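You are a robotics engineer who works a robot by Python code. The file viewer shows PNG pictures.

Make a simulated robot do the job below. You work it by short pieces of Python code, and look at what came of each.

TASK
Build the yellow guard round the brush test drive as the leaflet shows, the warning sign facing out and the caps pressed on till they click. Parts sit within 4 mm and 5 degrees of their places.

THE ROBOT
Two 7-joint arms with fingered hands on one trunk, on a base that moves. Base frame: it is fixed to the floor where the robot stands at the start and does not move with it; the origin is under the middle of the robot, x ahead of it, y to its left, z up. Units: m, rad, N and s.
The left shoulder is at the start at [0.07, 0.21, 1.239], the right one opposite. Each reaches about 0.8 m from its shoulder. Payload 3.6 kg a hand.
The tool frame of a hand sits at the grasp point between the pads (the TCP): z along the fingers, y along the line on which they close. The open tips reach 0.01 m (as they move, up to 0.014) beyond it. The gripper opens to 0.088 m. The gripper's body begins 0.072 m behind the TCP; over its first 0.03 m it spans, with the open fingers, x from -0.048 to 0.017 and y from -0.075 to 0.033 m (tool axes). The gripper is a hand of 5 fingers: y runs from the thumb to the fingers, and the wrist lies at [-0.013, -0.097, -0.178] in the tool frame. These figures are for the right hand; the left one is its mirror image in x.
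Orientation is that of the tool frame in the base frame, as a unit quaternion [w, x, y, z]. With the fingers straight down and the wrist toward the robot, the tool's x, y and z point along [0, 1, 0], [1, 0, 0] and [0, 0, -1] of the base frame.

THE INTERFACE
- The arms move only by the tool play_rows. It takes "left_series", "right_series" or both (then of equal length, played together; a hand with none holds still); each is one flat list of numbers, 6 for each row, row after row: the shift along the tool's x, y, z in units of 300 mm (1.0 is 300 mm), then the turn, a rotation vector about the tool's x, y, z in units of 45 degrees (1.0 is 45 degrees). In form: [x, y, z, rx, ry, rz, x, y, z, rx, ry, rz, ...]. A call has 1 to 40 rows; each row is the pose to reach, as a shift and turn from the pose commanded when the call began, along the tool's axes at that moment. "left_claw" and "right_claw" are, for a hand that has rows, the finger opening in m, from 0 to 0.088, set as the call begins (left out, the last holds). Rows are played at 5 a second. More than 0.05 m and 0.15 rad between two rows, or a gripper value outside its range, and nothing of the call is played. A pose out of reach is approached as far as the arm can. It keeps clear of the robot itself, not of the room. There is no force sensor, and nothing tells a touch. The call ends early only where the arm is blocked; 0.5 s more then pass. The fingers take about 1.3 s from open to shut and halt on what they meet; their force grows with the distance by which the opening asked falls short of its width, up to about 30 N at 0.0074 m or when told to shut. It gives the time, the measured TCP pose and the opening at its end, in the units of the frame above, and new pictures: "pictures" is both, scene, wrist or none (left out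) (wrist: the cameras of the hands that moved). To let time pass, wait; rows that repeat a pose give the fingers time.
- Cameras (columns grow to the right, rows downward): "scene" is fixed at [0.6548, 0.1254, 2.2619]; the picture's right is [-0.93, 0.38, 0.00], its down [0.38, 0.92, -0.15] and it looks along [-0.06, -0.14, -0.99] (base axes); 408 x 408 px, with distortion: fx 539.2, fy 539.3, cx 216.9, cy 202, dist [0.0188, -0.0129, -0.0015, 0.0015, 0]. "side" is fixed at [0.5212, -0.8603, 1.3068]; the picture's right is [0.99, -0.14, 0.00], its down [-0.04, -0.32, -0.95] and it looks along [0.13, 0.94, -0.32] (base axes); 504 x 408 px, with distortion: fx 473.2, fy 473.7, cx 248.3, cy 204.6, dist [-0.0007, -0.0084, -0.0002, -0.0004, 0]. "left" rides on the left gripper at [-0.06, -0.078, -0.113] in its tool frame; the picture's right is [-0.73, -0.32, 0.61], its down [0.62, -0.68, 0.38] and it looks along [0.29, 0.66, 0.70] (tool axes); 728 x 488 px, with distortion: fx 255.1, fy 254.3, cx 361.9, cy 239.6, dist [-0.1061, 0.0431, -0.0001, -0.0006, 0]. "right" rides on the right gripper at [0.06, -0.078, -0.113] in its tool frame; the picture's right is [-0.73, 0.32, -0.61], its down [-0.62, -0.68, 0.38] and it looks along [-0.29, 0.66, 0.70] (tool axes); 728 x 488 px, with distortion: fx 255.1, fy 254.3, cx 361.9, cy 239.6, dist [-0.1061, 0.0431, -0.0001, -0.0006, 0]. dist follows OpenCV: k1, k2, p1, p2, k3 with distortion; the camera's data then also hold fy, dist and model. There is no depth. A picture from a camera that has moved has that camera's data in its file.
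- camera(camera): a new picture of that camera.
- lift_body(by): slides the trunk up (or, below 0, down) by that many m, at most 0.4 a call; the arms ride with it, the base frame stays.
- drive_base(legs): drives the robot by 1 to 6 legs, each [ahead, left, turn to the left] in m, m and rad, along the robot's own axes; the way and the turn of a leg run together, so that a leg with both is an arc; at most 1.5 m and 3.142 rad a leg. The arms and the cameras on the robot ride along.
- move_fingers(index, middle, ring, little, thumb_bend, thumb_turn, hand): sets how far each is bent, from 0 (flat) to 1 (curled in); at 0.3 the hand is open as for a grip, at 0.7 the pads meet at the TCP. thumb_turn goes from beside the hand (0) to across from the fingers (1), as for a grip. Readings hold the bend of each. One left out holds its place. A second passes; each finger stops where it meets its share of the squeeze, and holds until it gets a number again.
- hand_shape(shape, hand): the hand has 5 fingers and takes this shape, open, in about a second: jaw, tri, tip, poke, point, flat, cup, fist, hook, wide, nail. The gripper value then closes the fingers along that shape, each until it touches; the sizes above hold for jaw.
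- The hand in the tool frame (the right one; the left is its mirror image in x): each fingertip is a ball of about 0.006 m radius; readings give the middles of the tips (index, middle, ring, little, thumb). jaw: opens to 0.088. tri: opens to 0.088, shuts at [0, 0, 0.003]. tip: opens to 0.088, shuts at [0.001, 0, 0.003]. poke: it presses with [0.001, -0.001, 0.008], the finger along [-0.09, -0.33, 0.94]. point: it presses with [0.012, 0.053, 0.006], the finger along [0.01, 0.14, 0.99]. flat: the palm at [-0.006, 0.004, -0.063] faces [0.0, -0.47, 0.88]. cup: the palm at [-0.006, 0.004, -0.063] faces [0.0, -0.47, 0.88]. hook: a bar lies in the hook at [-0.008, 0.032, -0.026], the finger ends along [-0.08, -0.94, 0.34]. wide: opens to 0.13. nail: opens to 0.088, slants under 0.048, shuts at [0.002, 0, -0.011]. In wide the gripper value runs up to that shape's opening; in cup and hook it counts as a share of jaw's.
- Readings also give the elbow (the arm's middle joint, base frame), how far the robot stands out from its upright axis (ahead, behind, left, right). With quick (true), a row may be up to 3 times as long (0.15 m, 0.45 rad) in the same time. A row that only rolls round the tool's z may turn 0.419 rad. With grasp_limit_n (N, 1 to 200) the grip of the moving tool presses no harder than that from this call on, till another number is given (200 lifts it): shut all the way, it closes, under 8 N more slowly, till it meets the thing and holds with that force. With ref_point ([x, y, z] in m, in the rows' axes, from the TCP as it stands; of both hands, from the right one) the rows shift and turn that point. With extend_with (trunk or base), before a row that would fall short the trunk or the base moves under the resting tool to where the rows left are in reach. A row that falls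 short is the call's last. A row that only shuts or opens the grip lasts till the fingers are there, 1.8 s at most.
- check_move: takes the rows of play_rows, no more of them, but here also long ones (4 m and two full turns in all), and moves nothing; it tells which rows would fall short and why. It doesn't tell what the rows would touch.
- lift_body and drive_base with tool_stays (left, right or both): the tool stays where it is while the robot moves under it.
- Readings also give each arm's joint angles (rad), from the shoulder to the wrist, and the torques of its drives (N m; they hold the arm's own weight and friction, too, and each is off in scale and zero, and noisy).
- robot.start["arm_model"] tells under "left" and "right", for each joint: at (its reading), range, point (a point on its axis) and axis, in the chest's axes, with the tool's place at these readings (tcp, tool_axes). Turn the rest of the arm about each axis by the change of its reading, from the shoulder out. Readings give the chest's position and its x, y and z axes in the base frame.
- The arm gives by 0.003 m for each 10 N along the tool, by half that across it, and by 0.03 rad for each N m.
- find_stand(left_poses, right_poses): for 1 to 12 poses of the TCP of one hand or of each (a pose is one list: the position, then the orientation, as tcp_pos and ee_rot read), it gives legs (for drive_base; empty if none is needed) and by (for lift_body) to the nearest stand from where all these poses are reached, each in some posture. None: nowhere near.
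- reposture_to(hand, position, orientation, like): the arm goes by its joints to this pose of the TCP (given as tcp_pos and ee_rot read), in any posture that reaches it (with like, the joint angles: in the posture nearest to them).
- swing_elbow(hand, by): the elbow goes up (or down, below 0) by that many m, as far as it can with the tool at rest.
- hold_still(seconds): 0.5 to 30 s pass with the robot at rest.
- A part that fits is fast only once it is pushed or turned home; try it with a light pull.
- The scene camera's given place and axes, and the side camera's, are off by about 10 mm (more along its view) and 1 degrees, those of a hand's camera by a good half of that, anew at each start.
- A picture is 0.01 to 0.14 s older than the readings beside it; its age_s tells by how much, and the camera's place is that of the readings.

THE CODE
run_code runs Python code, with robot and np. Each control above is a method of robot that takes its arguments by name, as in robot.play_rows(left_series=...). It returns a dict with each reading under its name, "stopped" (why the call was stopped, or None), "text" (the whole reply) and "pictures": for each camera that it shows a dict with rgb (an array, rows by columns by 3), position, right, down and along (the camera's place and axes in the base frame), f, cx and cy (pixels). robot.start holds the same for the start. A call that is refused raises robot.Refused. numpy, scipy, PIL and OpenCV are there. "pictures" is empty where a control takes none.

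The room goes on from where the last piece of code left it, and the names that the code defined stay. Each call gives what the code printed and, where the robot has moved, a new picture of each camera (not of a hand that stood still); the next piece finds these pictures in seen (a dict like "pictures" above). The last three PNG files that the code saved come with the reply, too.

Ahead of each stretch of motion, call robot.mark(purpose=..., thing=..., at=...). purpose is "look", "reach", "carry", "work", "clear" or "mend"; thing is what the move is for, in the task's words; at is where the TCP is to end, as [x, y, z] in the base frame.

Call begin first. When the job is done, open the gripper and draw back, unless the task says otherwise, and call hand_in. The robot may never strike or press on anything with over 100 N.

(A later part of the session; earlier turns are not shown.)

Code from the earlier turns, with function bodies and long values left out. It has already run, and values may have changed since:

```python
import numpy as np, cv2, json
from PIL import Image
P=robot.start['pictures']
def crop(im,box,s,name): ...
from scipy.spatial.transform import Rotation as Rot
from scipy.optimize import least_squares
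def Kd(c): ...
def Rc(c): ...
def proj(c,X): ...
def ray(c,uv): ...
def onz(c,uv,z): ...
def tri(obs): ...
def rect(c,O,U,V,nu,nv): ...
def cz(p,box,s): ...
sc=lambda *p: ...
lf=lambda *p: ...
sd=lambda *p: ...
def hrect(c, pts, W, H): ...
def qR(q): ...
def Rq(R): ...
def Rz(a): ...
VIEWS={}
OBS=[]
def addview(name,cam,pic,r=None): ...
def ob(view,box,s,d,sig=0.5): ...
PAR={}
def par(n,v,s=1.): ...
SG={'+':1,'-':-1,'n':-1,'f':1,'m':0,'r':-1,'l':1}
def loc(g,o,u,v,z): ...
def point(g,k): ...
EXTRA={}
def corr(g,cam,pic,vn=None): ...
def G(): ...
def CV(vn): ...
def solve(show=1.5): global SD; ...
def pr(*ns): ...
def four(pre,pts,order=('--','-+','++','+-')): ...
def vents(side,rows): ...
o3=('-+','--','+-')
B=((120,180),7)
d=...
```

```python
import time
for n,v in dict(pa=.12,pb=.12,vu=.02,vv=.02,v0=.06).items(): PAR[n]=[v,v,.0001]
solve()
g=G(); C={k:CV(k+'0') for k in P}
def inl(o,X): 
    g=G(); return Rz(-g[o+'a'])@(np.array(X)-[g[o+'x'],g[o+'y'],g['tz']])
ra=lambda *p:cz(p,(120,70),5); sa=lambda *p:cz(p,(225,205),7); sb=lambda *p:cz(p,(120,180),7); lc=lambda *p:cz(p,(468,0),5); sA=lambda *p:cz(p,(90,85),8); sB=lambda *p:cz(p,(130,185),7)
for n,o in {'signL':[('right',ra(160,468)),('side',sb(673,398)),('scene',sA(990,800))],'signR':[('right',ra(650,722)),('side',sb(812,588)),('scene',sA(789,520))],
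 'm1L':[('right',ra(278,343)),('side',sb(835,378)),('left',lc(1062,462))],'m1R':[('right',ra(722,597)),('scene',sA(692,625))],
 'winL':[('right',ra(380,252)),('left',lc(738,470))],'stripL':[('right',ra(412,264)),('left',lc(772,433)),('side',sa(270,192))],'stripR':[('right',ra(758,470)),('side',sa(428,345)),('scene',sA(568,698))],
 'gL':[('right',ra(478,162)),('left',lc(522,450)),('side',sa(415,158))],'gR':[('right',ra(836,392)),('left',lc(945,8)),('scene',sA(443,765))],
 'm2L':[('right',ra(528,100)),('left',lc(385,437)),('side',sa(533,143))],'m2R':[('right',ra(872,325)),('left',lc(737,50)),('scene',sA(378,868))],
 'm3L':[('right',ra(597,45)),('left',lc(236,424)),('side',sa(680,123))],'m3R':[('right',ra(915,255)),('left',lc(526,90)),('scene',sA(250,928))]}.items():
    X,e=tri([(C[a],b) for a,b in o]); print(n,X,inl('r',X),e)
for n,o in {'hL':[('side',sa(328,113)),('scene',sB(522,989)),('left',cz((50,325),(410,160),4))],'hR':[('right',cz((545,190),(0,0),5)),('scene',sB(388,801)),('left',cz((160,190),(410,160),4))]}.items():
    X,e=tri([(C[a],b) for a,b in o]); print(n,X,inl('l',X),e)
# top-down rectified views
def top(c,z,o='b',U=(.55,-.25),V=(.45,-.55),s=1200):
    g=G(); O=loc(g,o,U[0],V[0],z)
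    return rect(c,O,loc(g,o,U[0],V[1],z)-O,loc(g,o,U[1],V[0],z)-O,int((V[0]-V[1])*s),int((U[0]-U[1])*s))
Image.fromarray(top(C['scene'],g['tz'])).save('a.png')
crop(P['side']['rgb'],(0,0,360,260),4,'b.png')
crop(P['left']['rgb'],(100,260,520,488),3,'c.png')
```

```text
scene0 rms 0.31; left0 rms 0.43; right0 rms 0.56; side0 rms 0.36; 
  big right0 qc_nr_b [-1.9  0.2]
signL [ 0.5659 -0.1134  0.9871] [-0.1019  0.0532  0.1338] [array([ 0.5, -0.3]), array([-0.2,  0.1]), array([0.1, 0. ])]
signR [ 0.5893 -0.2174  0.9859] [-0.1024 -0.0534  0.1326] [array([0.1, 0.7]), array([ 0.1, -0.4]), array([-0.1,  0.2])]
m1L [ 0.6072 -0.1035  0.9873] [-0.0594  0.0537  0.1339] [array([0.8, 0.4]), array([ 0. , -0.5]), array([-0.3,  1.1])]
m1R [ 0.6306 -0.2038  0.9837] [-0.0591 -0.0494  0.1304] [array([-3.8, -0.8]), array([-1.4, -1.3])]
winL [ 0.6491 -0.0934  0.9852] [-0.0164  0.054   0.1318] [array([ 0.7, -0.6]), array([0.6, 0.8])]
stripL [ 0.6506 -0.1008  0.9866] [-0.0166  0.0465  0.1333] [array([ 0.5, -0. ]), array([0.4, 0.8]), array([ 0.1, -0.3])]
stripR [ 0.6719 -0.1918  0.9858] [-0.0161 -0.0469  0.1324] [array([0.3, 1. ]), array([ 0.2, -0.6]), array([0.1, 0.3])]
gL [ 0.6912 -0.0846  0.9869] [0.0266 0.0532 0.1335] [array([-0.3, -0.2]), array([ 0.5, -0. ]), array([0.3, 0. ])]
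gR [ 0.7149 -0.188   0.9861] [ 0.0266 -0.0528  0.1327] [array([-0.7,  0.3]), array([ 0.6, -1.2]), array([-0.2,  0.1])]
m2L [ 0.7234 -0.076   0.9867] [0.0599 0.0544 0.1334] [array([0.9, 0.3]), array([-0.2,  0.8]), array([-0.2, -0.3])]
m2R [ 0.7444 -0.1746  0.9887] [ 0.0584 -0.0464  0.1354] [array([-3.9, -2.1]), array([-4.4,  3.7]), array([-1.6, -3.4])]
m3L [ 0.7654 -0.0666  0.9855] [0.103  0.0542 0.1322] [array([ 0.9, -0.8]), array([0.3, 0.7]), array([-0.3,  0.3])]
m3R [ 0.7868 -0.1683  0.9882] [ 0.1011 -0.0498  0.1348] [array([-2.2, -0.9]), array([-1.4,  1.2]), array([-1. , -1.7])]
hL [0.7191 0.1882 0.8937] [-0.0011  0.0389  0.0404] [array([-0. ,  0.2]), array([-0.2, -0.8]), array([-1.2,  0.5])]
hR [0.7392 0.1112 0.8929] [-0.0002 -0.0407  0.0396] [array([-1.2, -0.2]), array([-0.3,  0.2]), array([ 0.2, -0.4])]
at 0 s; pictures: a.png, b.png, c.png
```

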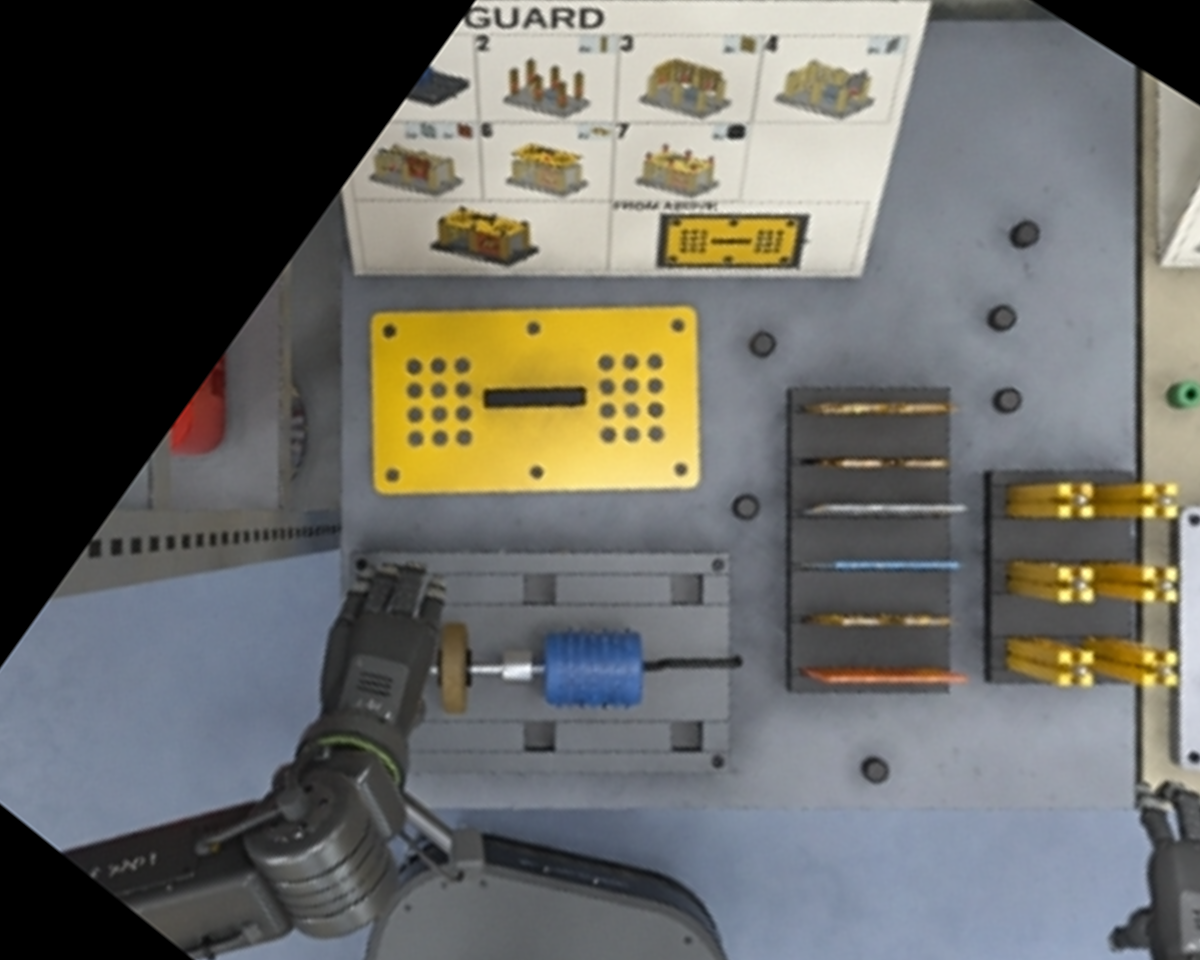

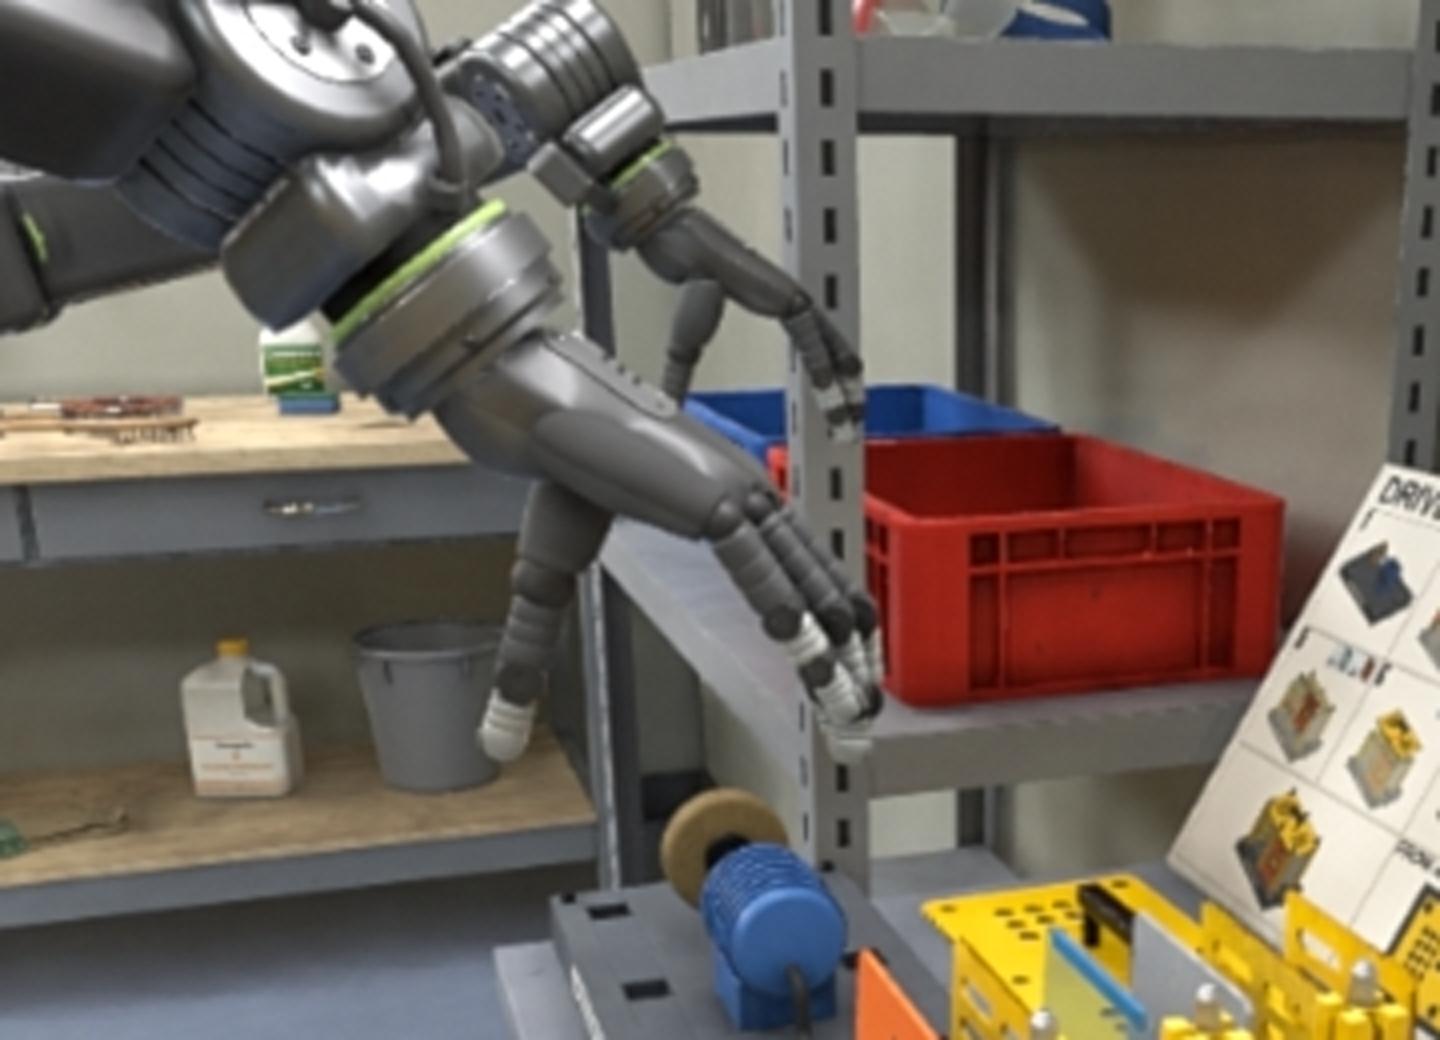

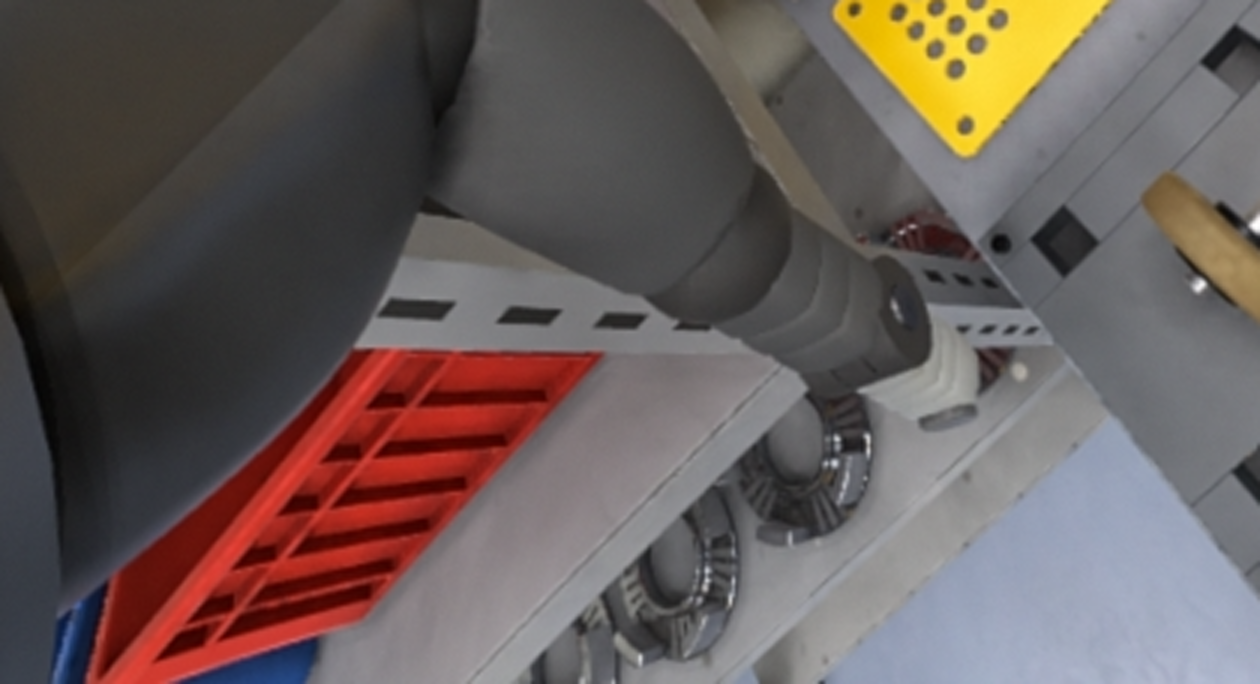

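```python
from scipy.spatial.transform import Slerp
R0=np.array([[0,1,0],[1,0,0],[0,0,-1.]])
def Rv(v): return Rot.from_rotvec(v).as_matrix()
def lg(R): return Rot.from_matrix(R).as_rotvec()
def RT(yaw,pitch=0,roll=0): return Rz(yaw)@Rv([0,-pitch,0])@Rv([roll,0,0])@R0   # pitch>0: fingers point ahead
LAST=dict(robot.start)
def meas(h,r=None):
    r=r or LAST; return np.array(r[h+'_tcp_pos'],float),qR(r[h+'_ee_rot'])
CMD={h:meas(h) for h in('left','right')}
def plan(start,wps,acc=.5,w=.6):
    # wps: (p,R,speed,blend radius); returns poses every 0.2 s
    ps=[np.array(start[0])]+[np.array(x[0],float) for x in wps]; Rs=[start[1]]+[x[1] for x in wps]
    n=len(wps); L=[max(np.linalg.norm(ps[i+1]-ps[i]),np.linalg.norm(lg(Rs[i].T@Rs[i+1]))*.1,1e-6) for i in range(n)]
    S=np.r_[0,np.cumsum(L)]; ss=np.linspace(0,S[-1],1500)
    def lin(s): return np.array([np.interp(s,S,[p[k] for p in ps]) for k in range(3)]).T
    X=lin(ss)
    for i in range(1,n):
        b=min(wps[i-1][3] if len(wps[i-1])>3 else 0,L[i-1]*(.95 if i==1 else .5),L[i]*(.95 if i==n-1 else .5))
        if b>0:
            m=(ss>S[i]-b)&(ss<S[i]+b); t=((ss[m]-S[i]+b)/(2*b))[:,None]
            X[m]=(1-t)**2*lin(S[i]-b)+2*t*(1-t)*ps[i]+t*t*lin(S[i]+b)
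    RR=Slerp(S,Rot.from_matrix(Rs))(np.clip(ss,0,S[-1]))
    seg=np.clip(np.searchsorted(S,ss)-1,0,n-1); vm=np.array([x[2] for x in wps])[seg]
    ds=np.linalg.norm(np.diff(X,axis=0),axis=1); da=(RR[:-1].inv()*RR[1:]).magnitude()
    d=np.maximum(np.maximum(ds,da*vm[1:]/w),1e-9)
    v=vm.copy(); v[0]=v[-1]=0
    for i in range(1,len(v)): v[i]=min(v[i],np.sqrt(v[i-1]**2+2*acc*d[i-1]))
    for i in range(len(v)-2,-1,-1): v[i]=min(v[i],np.sqrt(v[i+1]**2+2*acc*d[i]))
    T=np.r_[0,np.cumsum(2*d/(v[1:]+v[:-1]))]
    N=max(1,int(np.ceil(T[-1]/.2))); tt=np.arange(1,N+1)/N*T[-1]
    si=np.interp(tt,T,ss); Xi=np.array([np.interp(si,ss,X[:,k]) for k in range(3)]).T
    Ri=Slerp(S,Rot.from_matrix(Rs))(np.clip(si,0,S[-1])).as_matrix()
    return list(zip(Xi,Ri))
def rows(start,poses):
    p0,Ra=start
    return [float(x) for p,R in poses for x in np.r_[Ra.T@(p-p0)/.3,lg(Ra.T@R)/(np.pi/4)]]
NV=[0]; LOG=[]
def report(r,hs):
    for h in hs:
        p,R=meas(h,r)
        print(h,'pos',p,'err mm',np.round((p-CMD[h][0])*1e3,1),'rot err mrad',np.round(lg(R@CMD[h][1].T)*1e3,1),'gap',r[h+'_finger_gap'],'q',r[h+'_joint angles'],'tq',r[h+'_joint torques'])
    print('t',r['clock'],'stopped',r['stopped'],'chest',r['chest position'])
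def go(right=None,left=None,rc=None,lc_=None,lim=None,check=False,hold=0,quiet=False,**kw):
    global LAST
    pl={h:plan(CMD[h],w) for h,w in(('right',right),('left',left)) if w}
    N=max(len(p) for p in pl.values())+hold
    a={}
    for h,p in pl.items():
        p+= [p[-1]]*(N-len(p)); a[h+'_series']=rows(CMD[h],p)
    if check: 
        r=robot.check_move(**a); print(N,'rows',r['text'][:900]); return r
    if rc is not None: a['right_claw']=rc
    if lc_ is not None: a['left_claw']=lc_
    if lim is not None: a['grasp_limit_n']=lim
    r=robot.play_rows(**a,**kw); LAST=r; LOG.append(r)
    for h,p in pl.items(): CMD[h]=p[-1]
    if not quiet: report(r,pl)
    if r['stopped']: print(r['text'])
    return r
def snap(cams=('right',)):
    global LAST
    NV[0]+=1; out=[]
    for cam in cams:
        r=robot.camera(camera=cam); n=f'{cam}{NV[0]}'
        addview(n,cam,r['pictures'][cam],r if cam+'_tcp_pos' in r else LAST); out.append(n)
        Image.fromarray(r['pictures'][cam]['rgb']).save(f'/tmp/{n}.png')
    print('views',out); return out
g=G(); ya=g['qa']
pn=point(g,'po_nr_c'); print(pn)
LP=np.array([.40,.40,1.06]); LR=RT(-.55,.30)
go(right=[(pn+[0,0,.05],RT(ya),.18)],left=[([.44,.28,1.15],RT(-.2,.1),.18,.06),(LP,LR,.18)],check=True)
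for k in ['so_fl_++','so_nl_--','so_nr_--']:
    X=point(g,k); print(k,X)
    r=robot.check_move(right_series=rows(CMD['right'],[(X+[0,0,.3],RT(ya)),(X+[0,0,.12],RT(ya))])); print(r['text'][:600])
# predicted left view
def campred(h,p,R):
    v=VIEWS[h+'0']; c=CV(h+'0'); M=R@v['R'].T; d=dict(c)
    d['position']=p+M@(c['position']-v['p'])
    for k in('right','down','along'): d[k]=M@c[k]
    return d
c=campred('left',LP,LR); print(c['position'])
for k in ['nl','fl','nm','fm','nr','fr']:
    X=point(g,f'so_{k}_++'); print(k,proj(c,[X,X+[0,0,.14]]).round().tolist())
```

```text
[ 0.6292 -0.3462  1.0168]
10 rows every row is in reach
left fingertips at the last pose, as now bent (base frame): [[0.438, 0.372, 1.073], [0.447, 0.383, 1.072], [0.453, 0.395, 1.075], [0.455, 0.41, 1.09], [0.36, 0.426, 1.045]]
right fingertips at the last pose, as now bent (base frame): [[0.675, -0.33, 1.065], [0.679, -0.343, 1.064], [0.682, -0.357, 1.067], [0.683, -0.37, 1.083], [0.579, -0.357, 1.066]]
so_fl_++ [0.5605 0.2434 0.8851]
right hand would fall short: row 1, 2 (row 1: joint 1, 2 at its end (1 is at the shoulder); short by 0.31 m and 0.14 rad; no clear posture reaches the last pose from here; it does with the base 0.1 m ahead and 0.0 to the left; it does with the tool turned by [0.506, 0.122, 0.0] rad about the base axes; with extend_with the robot looks for a place from which the rows are in reach)
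right fingertips at the last pose, as now bent (base frame): [[0.606, 0.26, 1.003], [0.61, 0.246, 1.002], [0.613, 0.233, 1.005], [0.614, 0.22, 1.021], [0.51, 0.233, 1.004]]
so_nl_-- [0.4254 0.1879 0.8851]
right hand would fall short: row 1, 2 (row 1: joint 1, 2, 6 at its end (1 is at the shoulder); short by 0.234 m and 0.105 rad; another posture of the arm reaches the last pose; with extend_with the robot looks for a place from which the rows are in reach)
right fingertips at the last pose, as now bent (base frame): [[0.471, 0.204, 1.003], [0.475, 0.191, 1.002], [0.478, 0.177, 1.005], [0.479, 0.164, 1.021], [0.375, 0.177, 1.004]]
so_nr_-- [ 0.4789 -0.046   0.8851]
right hand would fall short: row 2 (row 2: joint 1, 2 at its end (1 is at the shoulder); short by 0.078 m and 0.0 rad; another posture of the arm reaches the last pose; with extend_with the robot looks for a place from which the rows are in reach)
right fingertips at the last pose, as now bent (base frame): [[0.524, -0.03, 1.003], [0.528, -0.043, 1.002], [0.532, -0.057, 1.005], [0.533, -0.07, 1.021], [0.429, -0.057, 1.004]]
[0.2813 0.4029 1.1455]
nl [[526.0, 217.0], [473.0, 127.0]]
fl [[444.0, 226.0], [387.0, 162.0]]
nm [[539.0, 151.0], [497.0, 62.0]]
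fm [[464.0, 171.0], [418.0, 107.0]]
nr [[549.0, 101.0], [516.0, 14.0]]
fr [[479.0, 128.0], [441.0, 66.0]]
at 0 s; pictures: scene, side
```

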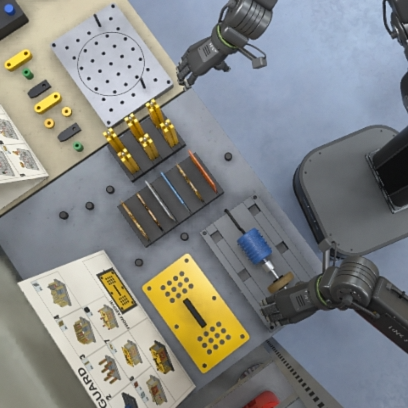

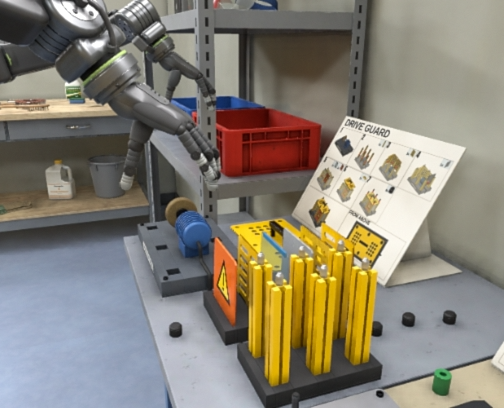

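```python
AM=robot.start['arm_model']
def fk(h,q,chest,full=False):
    m=AM[h]; R=np.eye(3); t=np.zeros(3); pts=[]; axs=[]
    for i in range(7):
        p=np.array(m['point'][i]); a=np.array(m['axis'][i]); a=a/np.linalg.norm(a)
        pts.append(R@p+t); axs.append(R@a)
        Ri=Rv(a*(q[i]-m['at'][i])); t=t+R@(p-Ri@p); R=R@Ri
    T=R@np.array(m['tcp'])+t; Rt=R@np.array(m['tool_axes']).T
    cp,cR=chest
    if full: return cR@T+cp,cR@Rt,np.array(pts)@cR.T+cp,np.array(axs)@cR.T
    return cR@T+cp,cR@Rt
def chest(r=None):
    r=r or LAST; return np.array(r['chest position']),np.array(r['chest axes']).T
def ik(h,p,R,ch,q0,it=150,cen=.15):
    rg=np.array(AM[h]['range']); q=np.array(q0,float); mid=rg.mean(1); hw=(rg[:,1]-rg[:,0])/2
    for k in range(it):
        T,Rt,pts,axs=fk(h,q,ch,True)
        e=np.r_[p-T,.3*lg(R@Rt.T)]; J=np.r_[np.cross(axs,T-pts).T,.3*axs.T]
        Ji=J.T@np.linalg.inv(J@J.T+1e-4*np.eye(6)); z=(q-mid)/hw
        dq=Ji@e+(np.eye(7)-Ji@J)@(-cen*z**5/hw)*(k<it-10)
        dq*=min(1,.25/np.abs(dq).max()); q=np.clip(q+dq,rg[:,0],rg[:,1])
        if np.abs(dq).max()<2e-4: break
    return q,np.linalg.norm(e),np.minimum(q-rg[:,0],rg[:,1]-q).min(),pts[3]
g=G(); ya=g['ba']
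T={}
for k in ['nr','fr','fl']: T['post'+k]=(point(g,f'po_{k}_c')+[0,0,-.015],RT(ya)); T['postH'+k]=(point(g,f'po_{k}_c')+[0,0,.17],RT(ya))
for k in ['nr','nl','fl']:
    X=loc(g,'b',SG[k[0]]*.06,SG[k[1]]*.12,1.0); T['so'+k]=(X,RT(ya)); T['soH'+k]=(X+[0,0,.18],RT(ya))
T['endL']=(loc(g,'b',0,.12,1.0),RT(ya+np.pi/2)); T['endLH']=(loc(g,'b',0,.12,1.17),RT(ya+np.pi/2)); T['endR']=(loc(g,'b',0,-.12,1.0),RT(ya+np.pi/2)); T['endRH']=(loc(g,'b',0,-.12,1.17),RT(ya+np.pi/2))
T['m3']=(loc(g,'r',.103,0,.97),RT(ya)); T['lid']=(loc(g,'l',0,0,.885),RT(ya))
for i in range(1,7): T[f'cap{i}']=(point(g,f'cap_{i}')+[0,0,-.005],RT(ya))
for dx,dy,dz in [(0,0,0),(0,0,.1)]:
  ch=chest(); ch=(ch[0]+[dx,dy,dz],ch[1]); print('---',dx,dy,dz)
  for k,(p,R) in T.items():
    q,e,m,el=ik('right',p,R,ch,[1.2,.9,-1.0,1.6,1.2,-.8,1.]); print(k,np.round(q,2),'err %.3f marg %.2f'%(e,m),el.round(2))
```

```text
--- 0 0 0
postnr [ 1.31  1.   -1.36  1.36  1.34 -0.89  0.17] err 0.000 marg 0.52 [ 0.25 -0.45  1.2 ]
postHnr [ 1.94  0.96 -1.74  1.29  1.67 -1.12  0.12] err 0.000 marg 0.30 [ 0.26 -0.45  1.31]
postfr [ 1.41  0.39 -1.24  0.34  1.49 -0.91 -0.38] err 0.010 marg 0.30 [ 0.37 -0.27  1.21]
postHfr [ 1.73  0.36 -1.24  0.28  1.43 -1.2  -0.33] err 0.020 marg 0.21 [ 0.37 -0.26  1.31]
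postfl [ 1.38  0.45 -1.31  0.67  1.35 -0.91 -0.04] err 0.000 marg 0.51 [ 0.35 -0.32  1.19]
postHfl [ 1.78  0.37 -1.52  0.48  1.63 -1.15 -0.12] err 0.000 marg 0.26 [ 0.36 -0.29  1.3 ]
sonr [ 1.79  0.49 -2.01  2.04  0.89 -1.09  1.58] err 0.000 marg 0.32 [ 0.35 -0.33  1.29]
soHnr [ 2.26  0.5  -1.96  1.98  1.48 -1.09  1.3 ] err 0.000 marg 0.33 [ 0.29 -0.33  1.41]
sonl [ 1.8  -0.28 -1.96  1.53  1.12 -1.18  1.77] err 0.000 marg 0.12 [ 0.35 -0.1   1.29]
soHnl [ 2.28 -0.23 -1.85  1.47  1.66 -1.15  1.5 ] err 0.000 marg 0.17 [ 0.3  -0.11  1.42]
sofl [ 1.51 -0.38 -1.73  0.87  1.01 -1.14  1.21] err 0.000 marg 0.02 [ 0.34 -0.07  1.22]
soHfl [ 1.97 -0.4  -1.77  0.77  1.54 -1.22  1.02] err 0.012 marg 0.00 [ 0.32 -0.07  1.34]
endL [ 1.42 -0.22 -1.54  0.83  1.9  -1.07 -0.87] err 0.000 marg 0.18 [ 0.36 -0.12  1.2 ]
endLH [ 1.79 -0.25 -1.54  0.75  2.19 -1.25 -0.82] err 0.000 marg 0.15 [ 0.35 -0.11  1.3 ]
endR [ 1.48  0.4  -1.62  1.21  2.1  -1.13 -1.13] err 0.000 marg 0.28 [ 0.36 -0.3   1.21]
endRH [ 1.85  0.37 -1.7   1.16  2.38 -1.31 -1.06] err 0.000 marg 0.10 [ 0.36 -0.29  1.32]
m3 [ 1.4  -0.03 -1.5   0.13  1.53 -0.77 -0.09] err 0.032 marg 0.09 [ 0.37 -0.21  1.19]
lid [ 1.28 -0.29 -1.98  0.37  1.31 -0.69  0.79] err 0.102 marg 0.11 [ 0.32 -0.07  1.14]
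cap1 [ 0.89  0.97 -1.39  1.94  0.52 -0.93  1.01] err 0.000 marg 0.48 [ 0.23 -0.45  1.12]
cap2 [ 1.14  0.14 -1.39  0.8   0.81 -0.79  0.63] err 0.000 marg 0.54 [ 0.35 -0.23  1.11]
cap3 [ 1.17 -0.14 -1.78  0.11  1.67 -0.59  0.09] err 0.142 marg 0.07 [ 0.35 -0.18  1.12]
cap4 [ 1.2   0.16 -1.53  0.17  1.8  -0.57 -0.37] err 0.097 marg 0.14 [ 0.35 -0.27  1.13]
cap5 [ 1.15  0.09 -1.46  0.12  1.76 -0.62 -0.37] err 0.197 marg 0.09 [ 0.35 -0.25  1.11]
cap6 [ 1.12  0.07 -1.43  0.1   1.73 -0.64 -0.38] err 0.287 marg 0.07 [ 0.35 -0.24  1.11]
--- 0 0 0.1
postnr [ 1.05  0.91 -1.23  1.23  1.24 -0.74  0.1 ] err 0.000 marg 0.67 [ 0.26 -0.44  1.24]
postHnr [ 1.6   1.02 -1.54  1.38  1.47 -1.    0.17] err 0.000 marg 0.42 [ 0.26 -0.46  1.35]
postfr [ 1.24  0.38 -1.31  0.34  1.6  -0.72 -0.42] err 0.035 marg 0.30 [ 0.36 -0.26  1.26]
postHfr [ 1.56  0.38 -1.26  0.31  1.48 -1.04 -0.36] err 0.007 marg 0.27 [ 0.37 -0.27  1.36]
postfl [ 1.25  0.22 -1.06  0.19  1.32 -0.73 -0.4 ] err 0.001 marg 0.16 [ 0.36 -0.25  1.26]
postHfl [ 1.58  0.48 -1.45  0.7   1.48 -1.01 -0.01] err 0.000 marg 0.41 [ 0.36 -0.33  1.34]
sonr [ 1.39  0.51 -1.89  1.91  0.58 -1.13  1.52] err 0.000 marg 0.28 [ 0.34 -0.34  1.28]
soHnr [ 2.03  0.5  -2.    2.06  1.15 -1.07  1.5 ] err 0.000 marg 0.35 [ 0.33 -0.33  1.45]
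sonl [ 1.41 -0.26 -1.95  1.4   0.78 -1.24  1.73] err 0.000 marg 0.14 [ 0.35 -0.1   1.28]
soHnl [ 2.04 -0.26 -1.91  1.55  1.37 -1.14  1.7 ] err 0.000 marg 0.14 [ 0.33 -0.11  1.46]
sofl [ 1.18 -0.4  -1.58  0.65  0.64 -1.04  1.12] err 0.038 marg 0.00 [ 0.32 -0.06  1.24]
soHfl [ 1.75 -0.38 -1.78  0.9   1.28 -1.16  1.18] err 0.000 marg 0.02 [ 0.34 -0.07  1.38]
endL [ 1.2  -0.32 -1.47  0.58  1.77 -1.02 -1.08] err 0.000 marg 0.08 [ 0.33 -0.09  1.24]
endLH [ 1.58 -0.21 -1.55  0.87  2.02 -1.12 -0.82] err 0.000 marg 0.19 [ 0.36 -0.12  1.34]
endR [ 1.26  0.33 -1.55  1.06  1.98 -1.08 -1.26] err 0.000 marg 0.33 [ 0.35 -0.28  1.25]
endRH [ 1.64  0.4  -1.66  1.24  2.21 -1.19 -1.09] err 0.000 marg 0.22 [ 0.36 -0.31  1.36]
m3 [ 1.22 -0.02 -1.65  0.13  1.69 -0.59 -0.12] err 0.067 marg 0.09 [ 0.36 -0.21  1.23]
lid [ 1.22 -0.32 -2.41  0.38  1.47 -0.44  1.01] err 0.114 marg 0.08 [ 0.31 -0.08  1.2 ]
cap1 [ 0.62  0.81 -1.26  1.66  0.34 -0.77  0.95] err 0.000 marg 0.65 [ 0.21 -0.42  1.16]
cap2 [ 1.07 -0.11 -1.89  0.25  1.42 -0.41  0.4 ] err 0.019 marg 0.22 [ 0.32 -0.12  1.18]
cap3 [ 1.04 -0.2  -1.75  0.03  1.63 -0.39  0.03] err 0.155 marg 0.00 [ 0.33 -0.15  1.18]
cap4 [ 1.05  0.15 -1.52  0.18  1.81 -0.4  -0.41] err 0.126 marg 0.14 [ 0.34 -0.26  1.19]
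cap5 [ 1.03  0.12 -1.51  0.17  1.8  -0.41 -0.37] err 0.203 marg 0.13 [ 0.33 -0.25  1.18]
cap6 [ 1.02  0.11 -1.49  0.16  1.8  -0.41 -0.37] err 0.278 marg 0.13 [ 0.33 -0.25  1.18]
at 0 s; pictures: none, as the robot has not moved
```

```python
C={k:CV(k+'0') for k in P}
for z in(.2,.3): print('robot base outline',onz(C['scene'],[sc(880,545),sc(905,480),sc(965,745),sc(1010,775),sc(1140,375),sc(1105,465),sc(1180,640)],z).round(3).tolist())
print('bench edge',[inl('b',x).round(3) for x in onz(C['scene'],[sc(575,265),sc(960,815),sc(850,975),sc(0,648)],g['tz'])])
X,e=tri([(C['side'],cz((800,700),(0,0),4)),(C['left'],cz((790,362),(100,260),3))]); print('shelf',X,inl('b',X),e)
def stand(U,V,hd,z):
    X=loc(g,'b',U,V,z); return X,Rz(g['ba']+hd)
keys=['postnr','postfr','postHfr','sonr','soHnr','sonl','soHnl','sofl','soHfl','endL','endLH','endR','endRH','m3','lid','cap1','cap2','cap3','cap4']
for U,V,hd,z in [(-.45,.04,0,1.238),(-.45,.04,0,1.17),(-.43,.04,0,1.2),(-.45,.08,0,1.2),(-.45,.0,.15,1.2)]:
    ch=stand(U,V,hd,z); s=''
    for k in keys:
        q,e,m,el=ik('right',*T[k],ch,[1.4,.7,-1.4,1.5,1.2,-.8,.7]); s+=f'{k}:{m:.2f}'+(f'(E{e:.3f})' if e>.002 else '')+f'[{q[3]:.1f}] '
    print((U,V,hd,z),ch[0].round(3),s)
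```

```text
robot base outline [[0.227, -0.148, 0.2], [0.162, -0.215, 0.2], [0.233, 0.13, 0.2], [0.196, 0.187, 0.2], [-0.18, -0.224, 0.2], [-0.086, -0.132, 0.2], [-0.076, 0.114, 0.2]]
robot base outline [[0.247, -0.135, 0.3], [0.185, -0.199, 0.3], [0.253, 0.13, 0.3], [0.218, 0.184, 0.3], [-0.14, -0.207, 0.3], [-0.051, -0.12, 0.3], [-0.041, 0.114, 0.3]]
bench edge [array([-0.123, -0.493,  0.   ]), array([-0.106,  0.108,  0.   ]), array([0.052, 0.161, 0.   ]), array([ 0.493, -0.501,  0.   ])]
shelf [0.5507 0.3453 0.97  ] [0.0851 0.2335 0.1167] [array([-1.6,  0.6]), array([-1.7, -2.9])]
(-0.45, 0.04, 0, 1.238) [0.072 0.037 1.238] postnr:0.70[1.8] postfr:0.57[1.3] postHfr:0.24[1.2] sonr:0.00(E0.007)[2.5] soHnr:0.07[2.4] sonl:0.24[2.0] soHnl:0.27[2.0] sofl:0.28[1.7] soHfl:0.27[1.6] endL:0.52[1.7] endLH:0.38[1.6] endR:0.40[1.9] endRH:0.20[1.8] m3:0.54[1.3] lid:0.47[1.0] cap1:0.23[2.3] cap2:0.49[1.6] cap3:0.65[0.7] cap4:0.61[0.6] 
(-0.45, 0.04, 0, 1.17) [0.072 0.037 1.17 ] postnr:0.49[1.8] postfr:0.43[1.3] postHfr:0.14[1.0] sonr:0.00(E0.020)[2.5] soHnr:0.08[2.3] sonl:0.29[2.1] soHnl:0.21[1.9] sofl:0.30[1.7] soHfl:0.22[1.5] endL:0.48[1.7] endLH:0.29[1.5] endR:0.32[1.9] endRH:0.10[1.7] m3:0.45[1.4] lid:0.41[1.1] cap1:0.08[2.4] cap2:0.42[1.7] cap3:0.57[0.9] cap4:0.65[0.9] 
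(-0.43, 0.04, 0, 1.2) [0.092 0.042 1.2  ] postnr:0.62[1.8] postfr:0.50[1.4] postHfr:0.16[1.2] sonr:0.00(E0.055)[2.5] soHnr:0.08[2.4] sonl:0.26[2.1] soHnl:0.23[2.0] sofl:0.29[1.7] soHfl:0.25[1.6] endL:0.52[1.8] endLH:0.36[1.7] endR:0.37[2.0] endRH:0.15[1.9] m3:0.47[1.5] lid:0.40[1.2] cap1:0.09[2.4] cap2:0.43[1.8] cap3:0.60[1.0] cap4:0.71[1.0] 
(-0.45, 0.08, 0, 1.2) [0.063 0.076 1.2  ] postnr:0.59[1.6] postfr:0.48[1.1] postHfr:0.17[0.9] sonr:0.00(E0.024)[2.5] soHnr:0.04[2.4] sonl:0.28[2.2] soHnl:0.24[2.0] sofl:0.31[1.8] soHfl:0.26[1.7] endL:0.49[1.8] endLH:0.32[1.6] endR:0.31[1.9] endRH:0.08[1.7] m3:0.51[1.3] lid:0.44[1.1] cap1:0.22[2.3] cap2:0.50[1.7] cap3:0.65[0.8] cap4:0.52[0.6] 
(-0.45, 0.0, 0.15, 1.2) [ 0.081 -0.001  1.2  ] postnr:0.55[2.0] postfr:0.52[1.5] postHfr:0.07[1.4] sonr:0.00(E0.062)[2.5] soHnr:0.04[2.4] sonl:0.26[2.0] soHnl:0.21[1.9] sofl:0.27[1.7] soHfl:0.22[1.6] endL:0.52[1.8] endLH:0.36[1.6] endR:0.39[2.0] endRH:0.16[1.9] m3:0.44[1.5] lid:0.38[1.2] cap1:0.02[2.5] cap2:0.38[1.8] cap3:0.57[1.1] cap4:0.74[1.1]
at 0 s; pictures: none, as the robot has not moved
```

```python
keys=['postfr','postHfr','sonr','soHnr','sonl','soHnl','sofl','soHfl','endLH','endRH','m3','lid','cap3']
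for U,V,hd,z in [(-.48,.04,0,1.238),(-.48,.08,0,1.238),(-.49,.06,0,1.238),(-.50,.06,0,1.238),(-.47,.08,-.1,1.238),(-.47,.10,-.2246,1.238),(-.48,.06,0,1.28)]:
    ch=stand(U,V,hd,z); s=''
    for k in keys:
        q,e,m,el=ik('right',*T[k],ch,[1.4,.7,-1.4,1.5,1.2,-.8,.7]); s+=f'{k}:{m:.2f}'+(f'(E{e:.3f})' if e>.002 else '')+f'[{q[3]:.1f}] '
    print((U,V,hd,z),ch[0].round(3),s)
```

```text
(-0.48, 0.04, 0, 1.238) [0.043 0.031 1.238] postfr:0.55[1.1] postHfr:0.25[1.0] sonr:0.09[2.4] soHnr:0.16[2.3] sonl:0.25[2.0] soHnl:0.27[1.9] sofl:0.29[1.5] soHfl:0.27[1.5] endLH:0.35[1.5] endRH:0.18[1.7] m3:0.55[1.1] lid:0.45[0.7] cap3:0.00(E0.017)[0.0] 
(-0.48, 0.08, 0, 1.238) [0.034 0.07  1.238] postfr:0.52[0.9] postHfr:0.23[0.8] sonr:0.08[2.4] soHnr:0.11[2.4] sonl:0.26[2.1] soHnl:0.28[2.0] sofl:0.30[1.6] soHfl:0.29[1.6] endLH:0.34[1.6] endRH:0.13[1.7] m3:0.57[1.0] lid:0.54[0.8] cap3:0.00(E0.021)[0.0] 
(-0.49, 0.06, 0, 1.238) [0.029 0.048 1.238] postfr:0.53[0.9] postHfr:0.24[0.8] sonr:0.12[2.4] soHnr:0.15[2.3] sonl:0.26[2.0] soHnl:0.28[1.9] sofl:0.30[1.6] soHfl:0.28[1.5] endLH:0.33[1.5] endRH:0.15[1.6] m3:0.56[1.0] lid:0.46[0.6] cap3:0.00(E0.032)[0.0] 
(-0.5, 0.06, 0, 1.238) [0.019 0.046 1.238] postfr:0.52[0.8] postHfr:0.24[0.7] sonr:0.16[2.4] soHnr:0.16[2.3] sonl:0.26[2.0] soHnl:0.28[1.9] sofl:0.30[1.5] soHfl:0.28[1.4] endLH:0.32[1.4] endRH:0.14[1.6] m3:0.57[0.9] lid:0.37[0.4] cap3:0.00(E0.046)[0.0] 
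(-0.47, 0.08, -0.1, 1.238) [0.044 0.072 1.238] postfr:0.51[0.8] postHfr:0.24[0.7] sonr:0.12[2.4] soHnr:0.19[2.3] sonl:0.26[2.0] soHnl:0.30[2.0] sofl:0.30[1.6] soHfl:0.29[1.5] endLH:0.33[1.5] endRH:0.14[1.6] m3:0.57[1.0] lid:0.40[0.7] cap3:0.00(E0.036)[0.0] 
(-0.47, 0.1, -0.2246, 1.238) [0.039 0.092 1.238] postfr:0.16[0.2] postHfr:0.17(E0.014)[0.3] sonr:0.23[2.3] soHnr:0.26[2.2] sonl:0.27[2.0] soHnl:0.32[1.9] sofl:0.31[1.5] soHfl:0.31[1.4] endLH:0.29[1.4] endRH:0.10[1.4] m3:0.57[0.6] lid:0.04(E0.010)[0.1] cap3:0.00(E0.074)[0.0] 
(-0.48, 0.06, 0, 1.28) [0.038 0.05  1.28 ] postfr:0.61[0.9] postHfr:0.31[1.0] sonr:0.13[2.4] soHnr:0.10[2.4] sonl:0.22[2.0] soHnl:0.30[2.0] sofl:0.28[1.6] soHfl:0.30[1.6] endLH:0.39[1.6] endRH:0.21[1.7] m3:0.62[1.0] lid:0.42[0.5] cap3:0.00(E0.041)[0.0]
at 0 s; pictures: none, as the robot has not moved
```

```python
LP0=np.array([.427,.275,1.07]); LR0=RT(-.745,.30)
r=go(left=[(LP0,LR0,.15)],check=True)
if 'every row is in reach' in r['text']:
    robot.mark(purpose='clear',thing='base plate of the drive',at=LP0.tolist())
    go(left=[(LP0,LR0,.15)])
    va=snap(('left',))
    robot.mark(purpose='reach',thing='post',at=[.586,-.155,1.142])
    r=robot.drive_base(legs=[[.039,.046,.195]]); LAST=r; print(r['text'])
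    CMD={h:meas(h) for h in('left','right')}
    vb=snap(('right','left','side','scene'))
```

```text
9 rows every row is in reach
left fingertips at the last pose, as now bent (base frame): [[0.459, 0.24, 1.083], [0.469, 0.249, 1.082], [0.478, 0.26, 1.085], [0.482, 0.274, 1.1], [0.393, 0.308, 1.055]]
left pos [0.4281 0.2752 1.0689] err mm [ 1.1  0.2 -1.1] rot err mrad [-1.3 -1.5 -6.2] gap 0.0877 q [1.557, 1.663, -1.656, 2.244, 1.761, -0.565, -0.314] tq [5.45, -0.07, 5.4, 0.53, 0.15, 0.55, 0.01]
t 3.1 stopped None chest [0.0014, 0.0012, 1.2395]
views ['left1']
clock: 5.2
left_tcp_pos: [0.4017, 0.4025, 1.0694]
left_ee_rot: [0.132, 0.865, 0.48, 0.073]
left_finger_gap: 0.0877
left_shape: jaw
left_bend: [0.3, 0.3, 0.3, 0.3, 0.3, 0.97]
left_fingertips: [[-0.0042, 0.0489, 0.002], [0.0091, 0.0494, 0.0025], [0.0228, 0.0498, -0.0011], [0.0357, 0.0478, -0.0163], [-0.0002, -0.0503, 0.0014]]
left_joint angles: [1.557, 1.663, -1.656, 2.243, 1.765, -0.567, -0.318]
left_joint torques: [5.21, -0.48, 5.69, 0.45, 0.13, 0.51, 0.0]
left_elbow: [0.0021, 0.5681, 1.2372]
right_tcp_pos: [0.5863, -0.1548, 1.1417]
right_ee_rot: [-0.001, 0.636, 0.772, -0.001]
right_finger_gap: 0.0877
right_shape: jaw
right_bend: [0.3, 0.3, 0.3, 0.3, 0.3, 0.97]
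right_fingertips: [[0.0049, 0.0492, 0.0023], [-0.0094, 0.0498, 0.0034], [-0.0235, 0.0504, 0.0003], [-0.0363, 0.0479, -0.0157], [0.0004, -0.0505, 0.0008]]
right_joint angles: [-0.353, 2.171, 0.325, 2.049, 1.529, -0.764, 0.894]
right_joint torques: [8.56, 4.87, 4.36, -1.89, -0.24, 0.28, 0.13]
right_elbow: [0.2776, -0.3698, 1.3986]
trunk travel left (down, up): [-0.775, 0.165]
robot x, y, heading: [0.0311, 0.0482, 0.194]
stands out: [0.567, 0.267, 0.584, 0.536]
chest position: [0.0355, 0.0497, 1.2388]
chest axes: [[0.9812, 0.1927, -0.002], [-0.1927, 0.9813, -0.0003], [0.0019, 0.0007, 1.0]]
views ['right2', 'left2', 'side2', 'scene2']
at 5 s; pictures: scene, right, left, side, left2.png, side2.png, scene2.png
```

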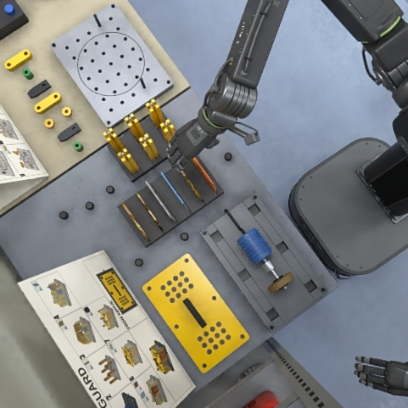

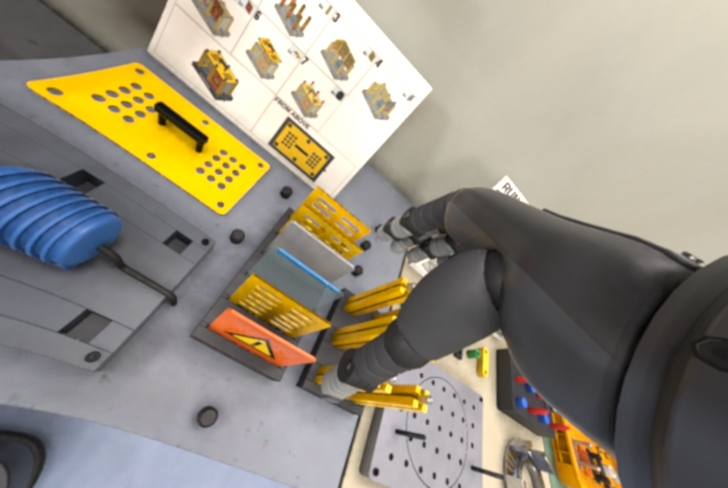

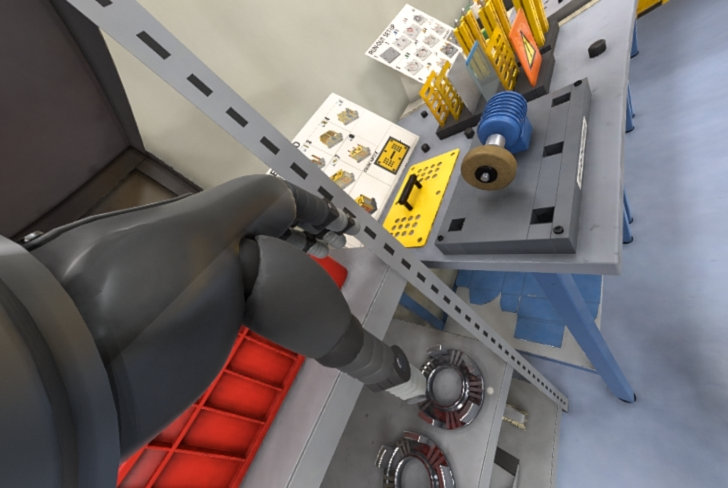

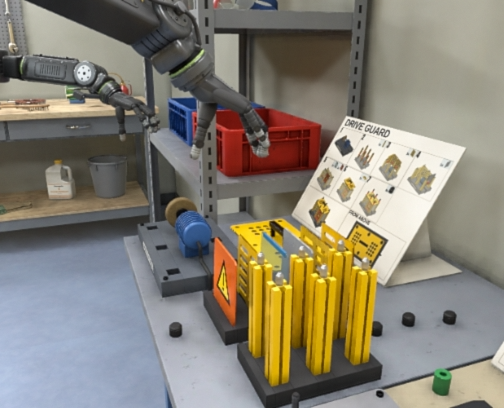

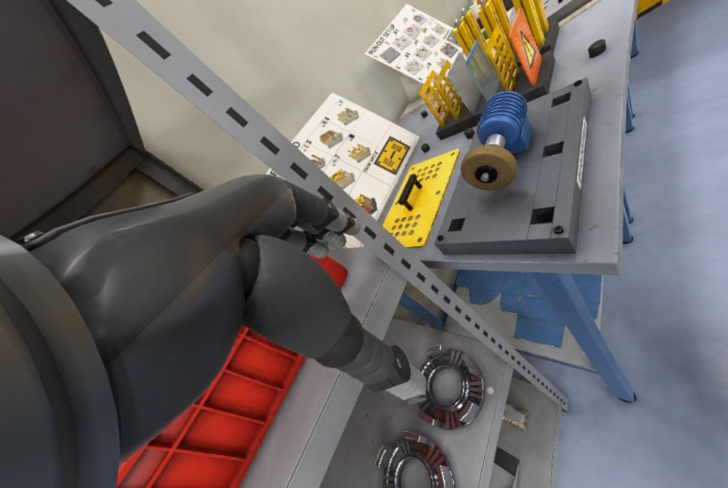

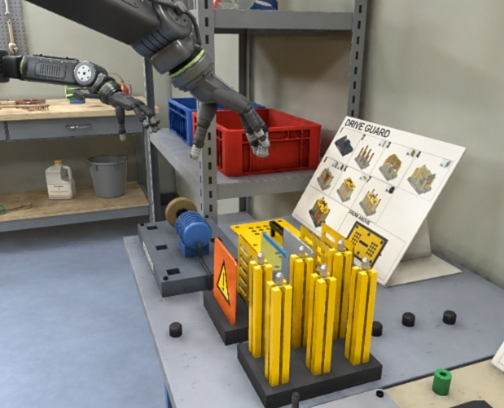

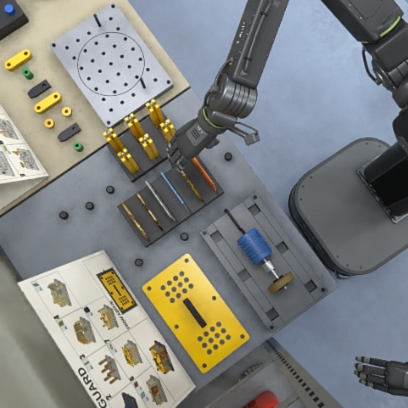

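```python
def snap(cams=('right',)):
    NV[0]+=1; out=[]
    for cam in cams:
        r=robot.camera(camera=cam); n=f'{cam}{NV[0]}'
        addview(n,cam,r['pictures'][cam],r if cam+'_tcp_pos' in r else LAST); out.append(n)
    print('views',out); return out
def vnoise(vn,st=.0005,sr=.0012):
    for i in range(3): par(f'{vn}_t{i}',0,st); par(f'{vn}_r{i}',0,sr)
LIDK=[f'lid_{a}{b}' for a in 'nf' for b in 'rml']+[f'vent_{s}{i}{j}' for s in 'rl' for i in range(3) for j in range(4)]
def lidblobs(vn,add=True,keys=LIDK,sig=.25):
    c=CV(vn); g=G(); out=[]; H,W=c['rgb'].shape[:2]; n=81; h=.0115
    yy,xx=np.mgrid[:n,:n]; rad=np.hypot(xx-40,yy-40)*2*h/80
    for k in keys:
        X=point(g,k); X0=X.copy(); ok=True
        for it in range(4):
            if (X-c['position'])@c['along']<=0: ok=False;break
            uv=proj(c,X)[0]
            if not(6<uv[0]<W-6 and 6<uv[1]<H-6): ok=False;break
            im=rect(c,X-[h,h,0],[2*h,0,0],[0,2*h,0],n,n).astype(float)
            y=(im[...,0]+im[...,1])/2-im[...,2]; hi=np.median(y[(rad>.009)&(rad<.011)]); lo=np.percentile(y[rad<.004],20)
            if hi<80 or hi-lo<50: ok=False;break
            w=np.clip((hi-y)/(hi-lo)*2-.6,0,1)*(rad<.0095)
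            X=X+np.array([(w*(xx-40)).sum(),(w*(yy-40)).sum(),0])/w.sum()*2*h/80
        if ok:
            d=2*np.sqrt(w.sum()/np.pi)*2*h/80
            if .008<d<.0145 and np.linalg.norm(X-X0)<.007 and np.percentile(y[(rad>.009)&(rad<.0105)],3)>.5*hi: out.append((k,proj(c,X)[0],X-X0,d))
    if add:
        OBS[:]=[o for o in OBS if not(o[0]==vn and o[1] in [x[0] for x in out])]
        for k,uv,_,_ in out: OBS.append((vn,k,tuple(uv),sig))
    if out: print(vn,len(out),'lid blobs, mean shift mm',np.round(np.mean([o[2] for o in out],0)*1e3,1),'dia',np.round(np.median([o[3] for o in out if o[0][0]=='l'] or [0])*1e3,1))
    return out
def sockl(g,k): return [point(g,f'so_{k}_{o}') for o in('--','-+','++','+-','--')]
def show(vn,box,s,name,lines=(),pts=(),c=None,gam=1,col=(255,0,0)):
    c=c or CV(vn); x0,y0,x1,y1=[int(v) for v in box]
    im=cv2.warpAffine(c['rgb'],np.array([[s,0,(-x0+.5)*s-.5],[0,s,(-y0+.5)*s-.5]]),((x1-x0)*s,(y1-y0)*s),flags=cv2.INTER_CUBIC)
    if gam!=1: im=((im/255.)**gam*255).astype(np.uint8)
    f=lambda X:((proj(c,X)-[x0,y0]+.5)*s-.5)
    for L in lines:
        L=np.array(L); X=np.concatenate([np.linspace(a,b,8) for a,b in zip(L[:-1],L[1:])])
        cv2.polylines(im,[np.round(f(X)*16).astype(np.int32)],False,col,1,cv2.LINE_AA,4)
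    for X in pts:
        u=f(X)[0]; cv2.circle(im,tuple(int(v) for v in np.round(u*16)),40,col,-1,cv2.LINE_AA,4)
    if name: Image.fromarray(im).save(name)
    return im
SK=['nr','nm','nl','fr','fm','fl']; PK=['nr','mr','fr','nl','ml','fl']
for vn in ['scene0','left0','right0','left1','left2','right2']: lidblobs(vn)
for vn in ['left0','right0','left1','left2','right2']: vnoise(vn)
solve(); g=G()
show('right2',(0,150,260,440),5,'a.png')
show('left2',(400,30,640,280),5,'b.png')
show('left1',(380,0,728,330),4,'c.png')
```

```text
scene0 30 lid blobs, mean shift mm [ 0. -0.  0.] dia 10.3
left0 30 lid blobs, mean shift mm [-0.9  0.3  0. ] dia 9.9
right0 16 lid blobs, mean shift mm [-0.7 -0.7  0. ] dia 10.5
left1 9 lid blobs, mean shift mm [-4.2  4.8  0. ] dia 9.5
left2 2 lid blobs, mean shift mm [-4.6  4.6  0. ] dia 9.9
right2 28 lid blobs, mean shift mm [-0.2 -0.4  0. ] dia 10.4
scene0 rms 0.32; left0 rms 0.39; right0 rms 0.56; side0 rms 0.35; left1 rms 0.09; left2 rms 0.11; right2 rms 0.09; 
  big right0 qc_nr_b [-1.9  0.2]
at 5 s; pictures: a.png, b.png, c.png
```

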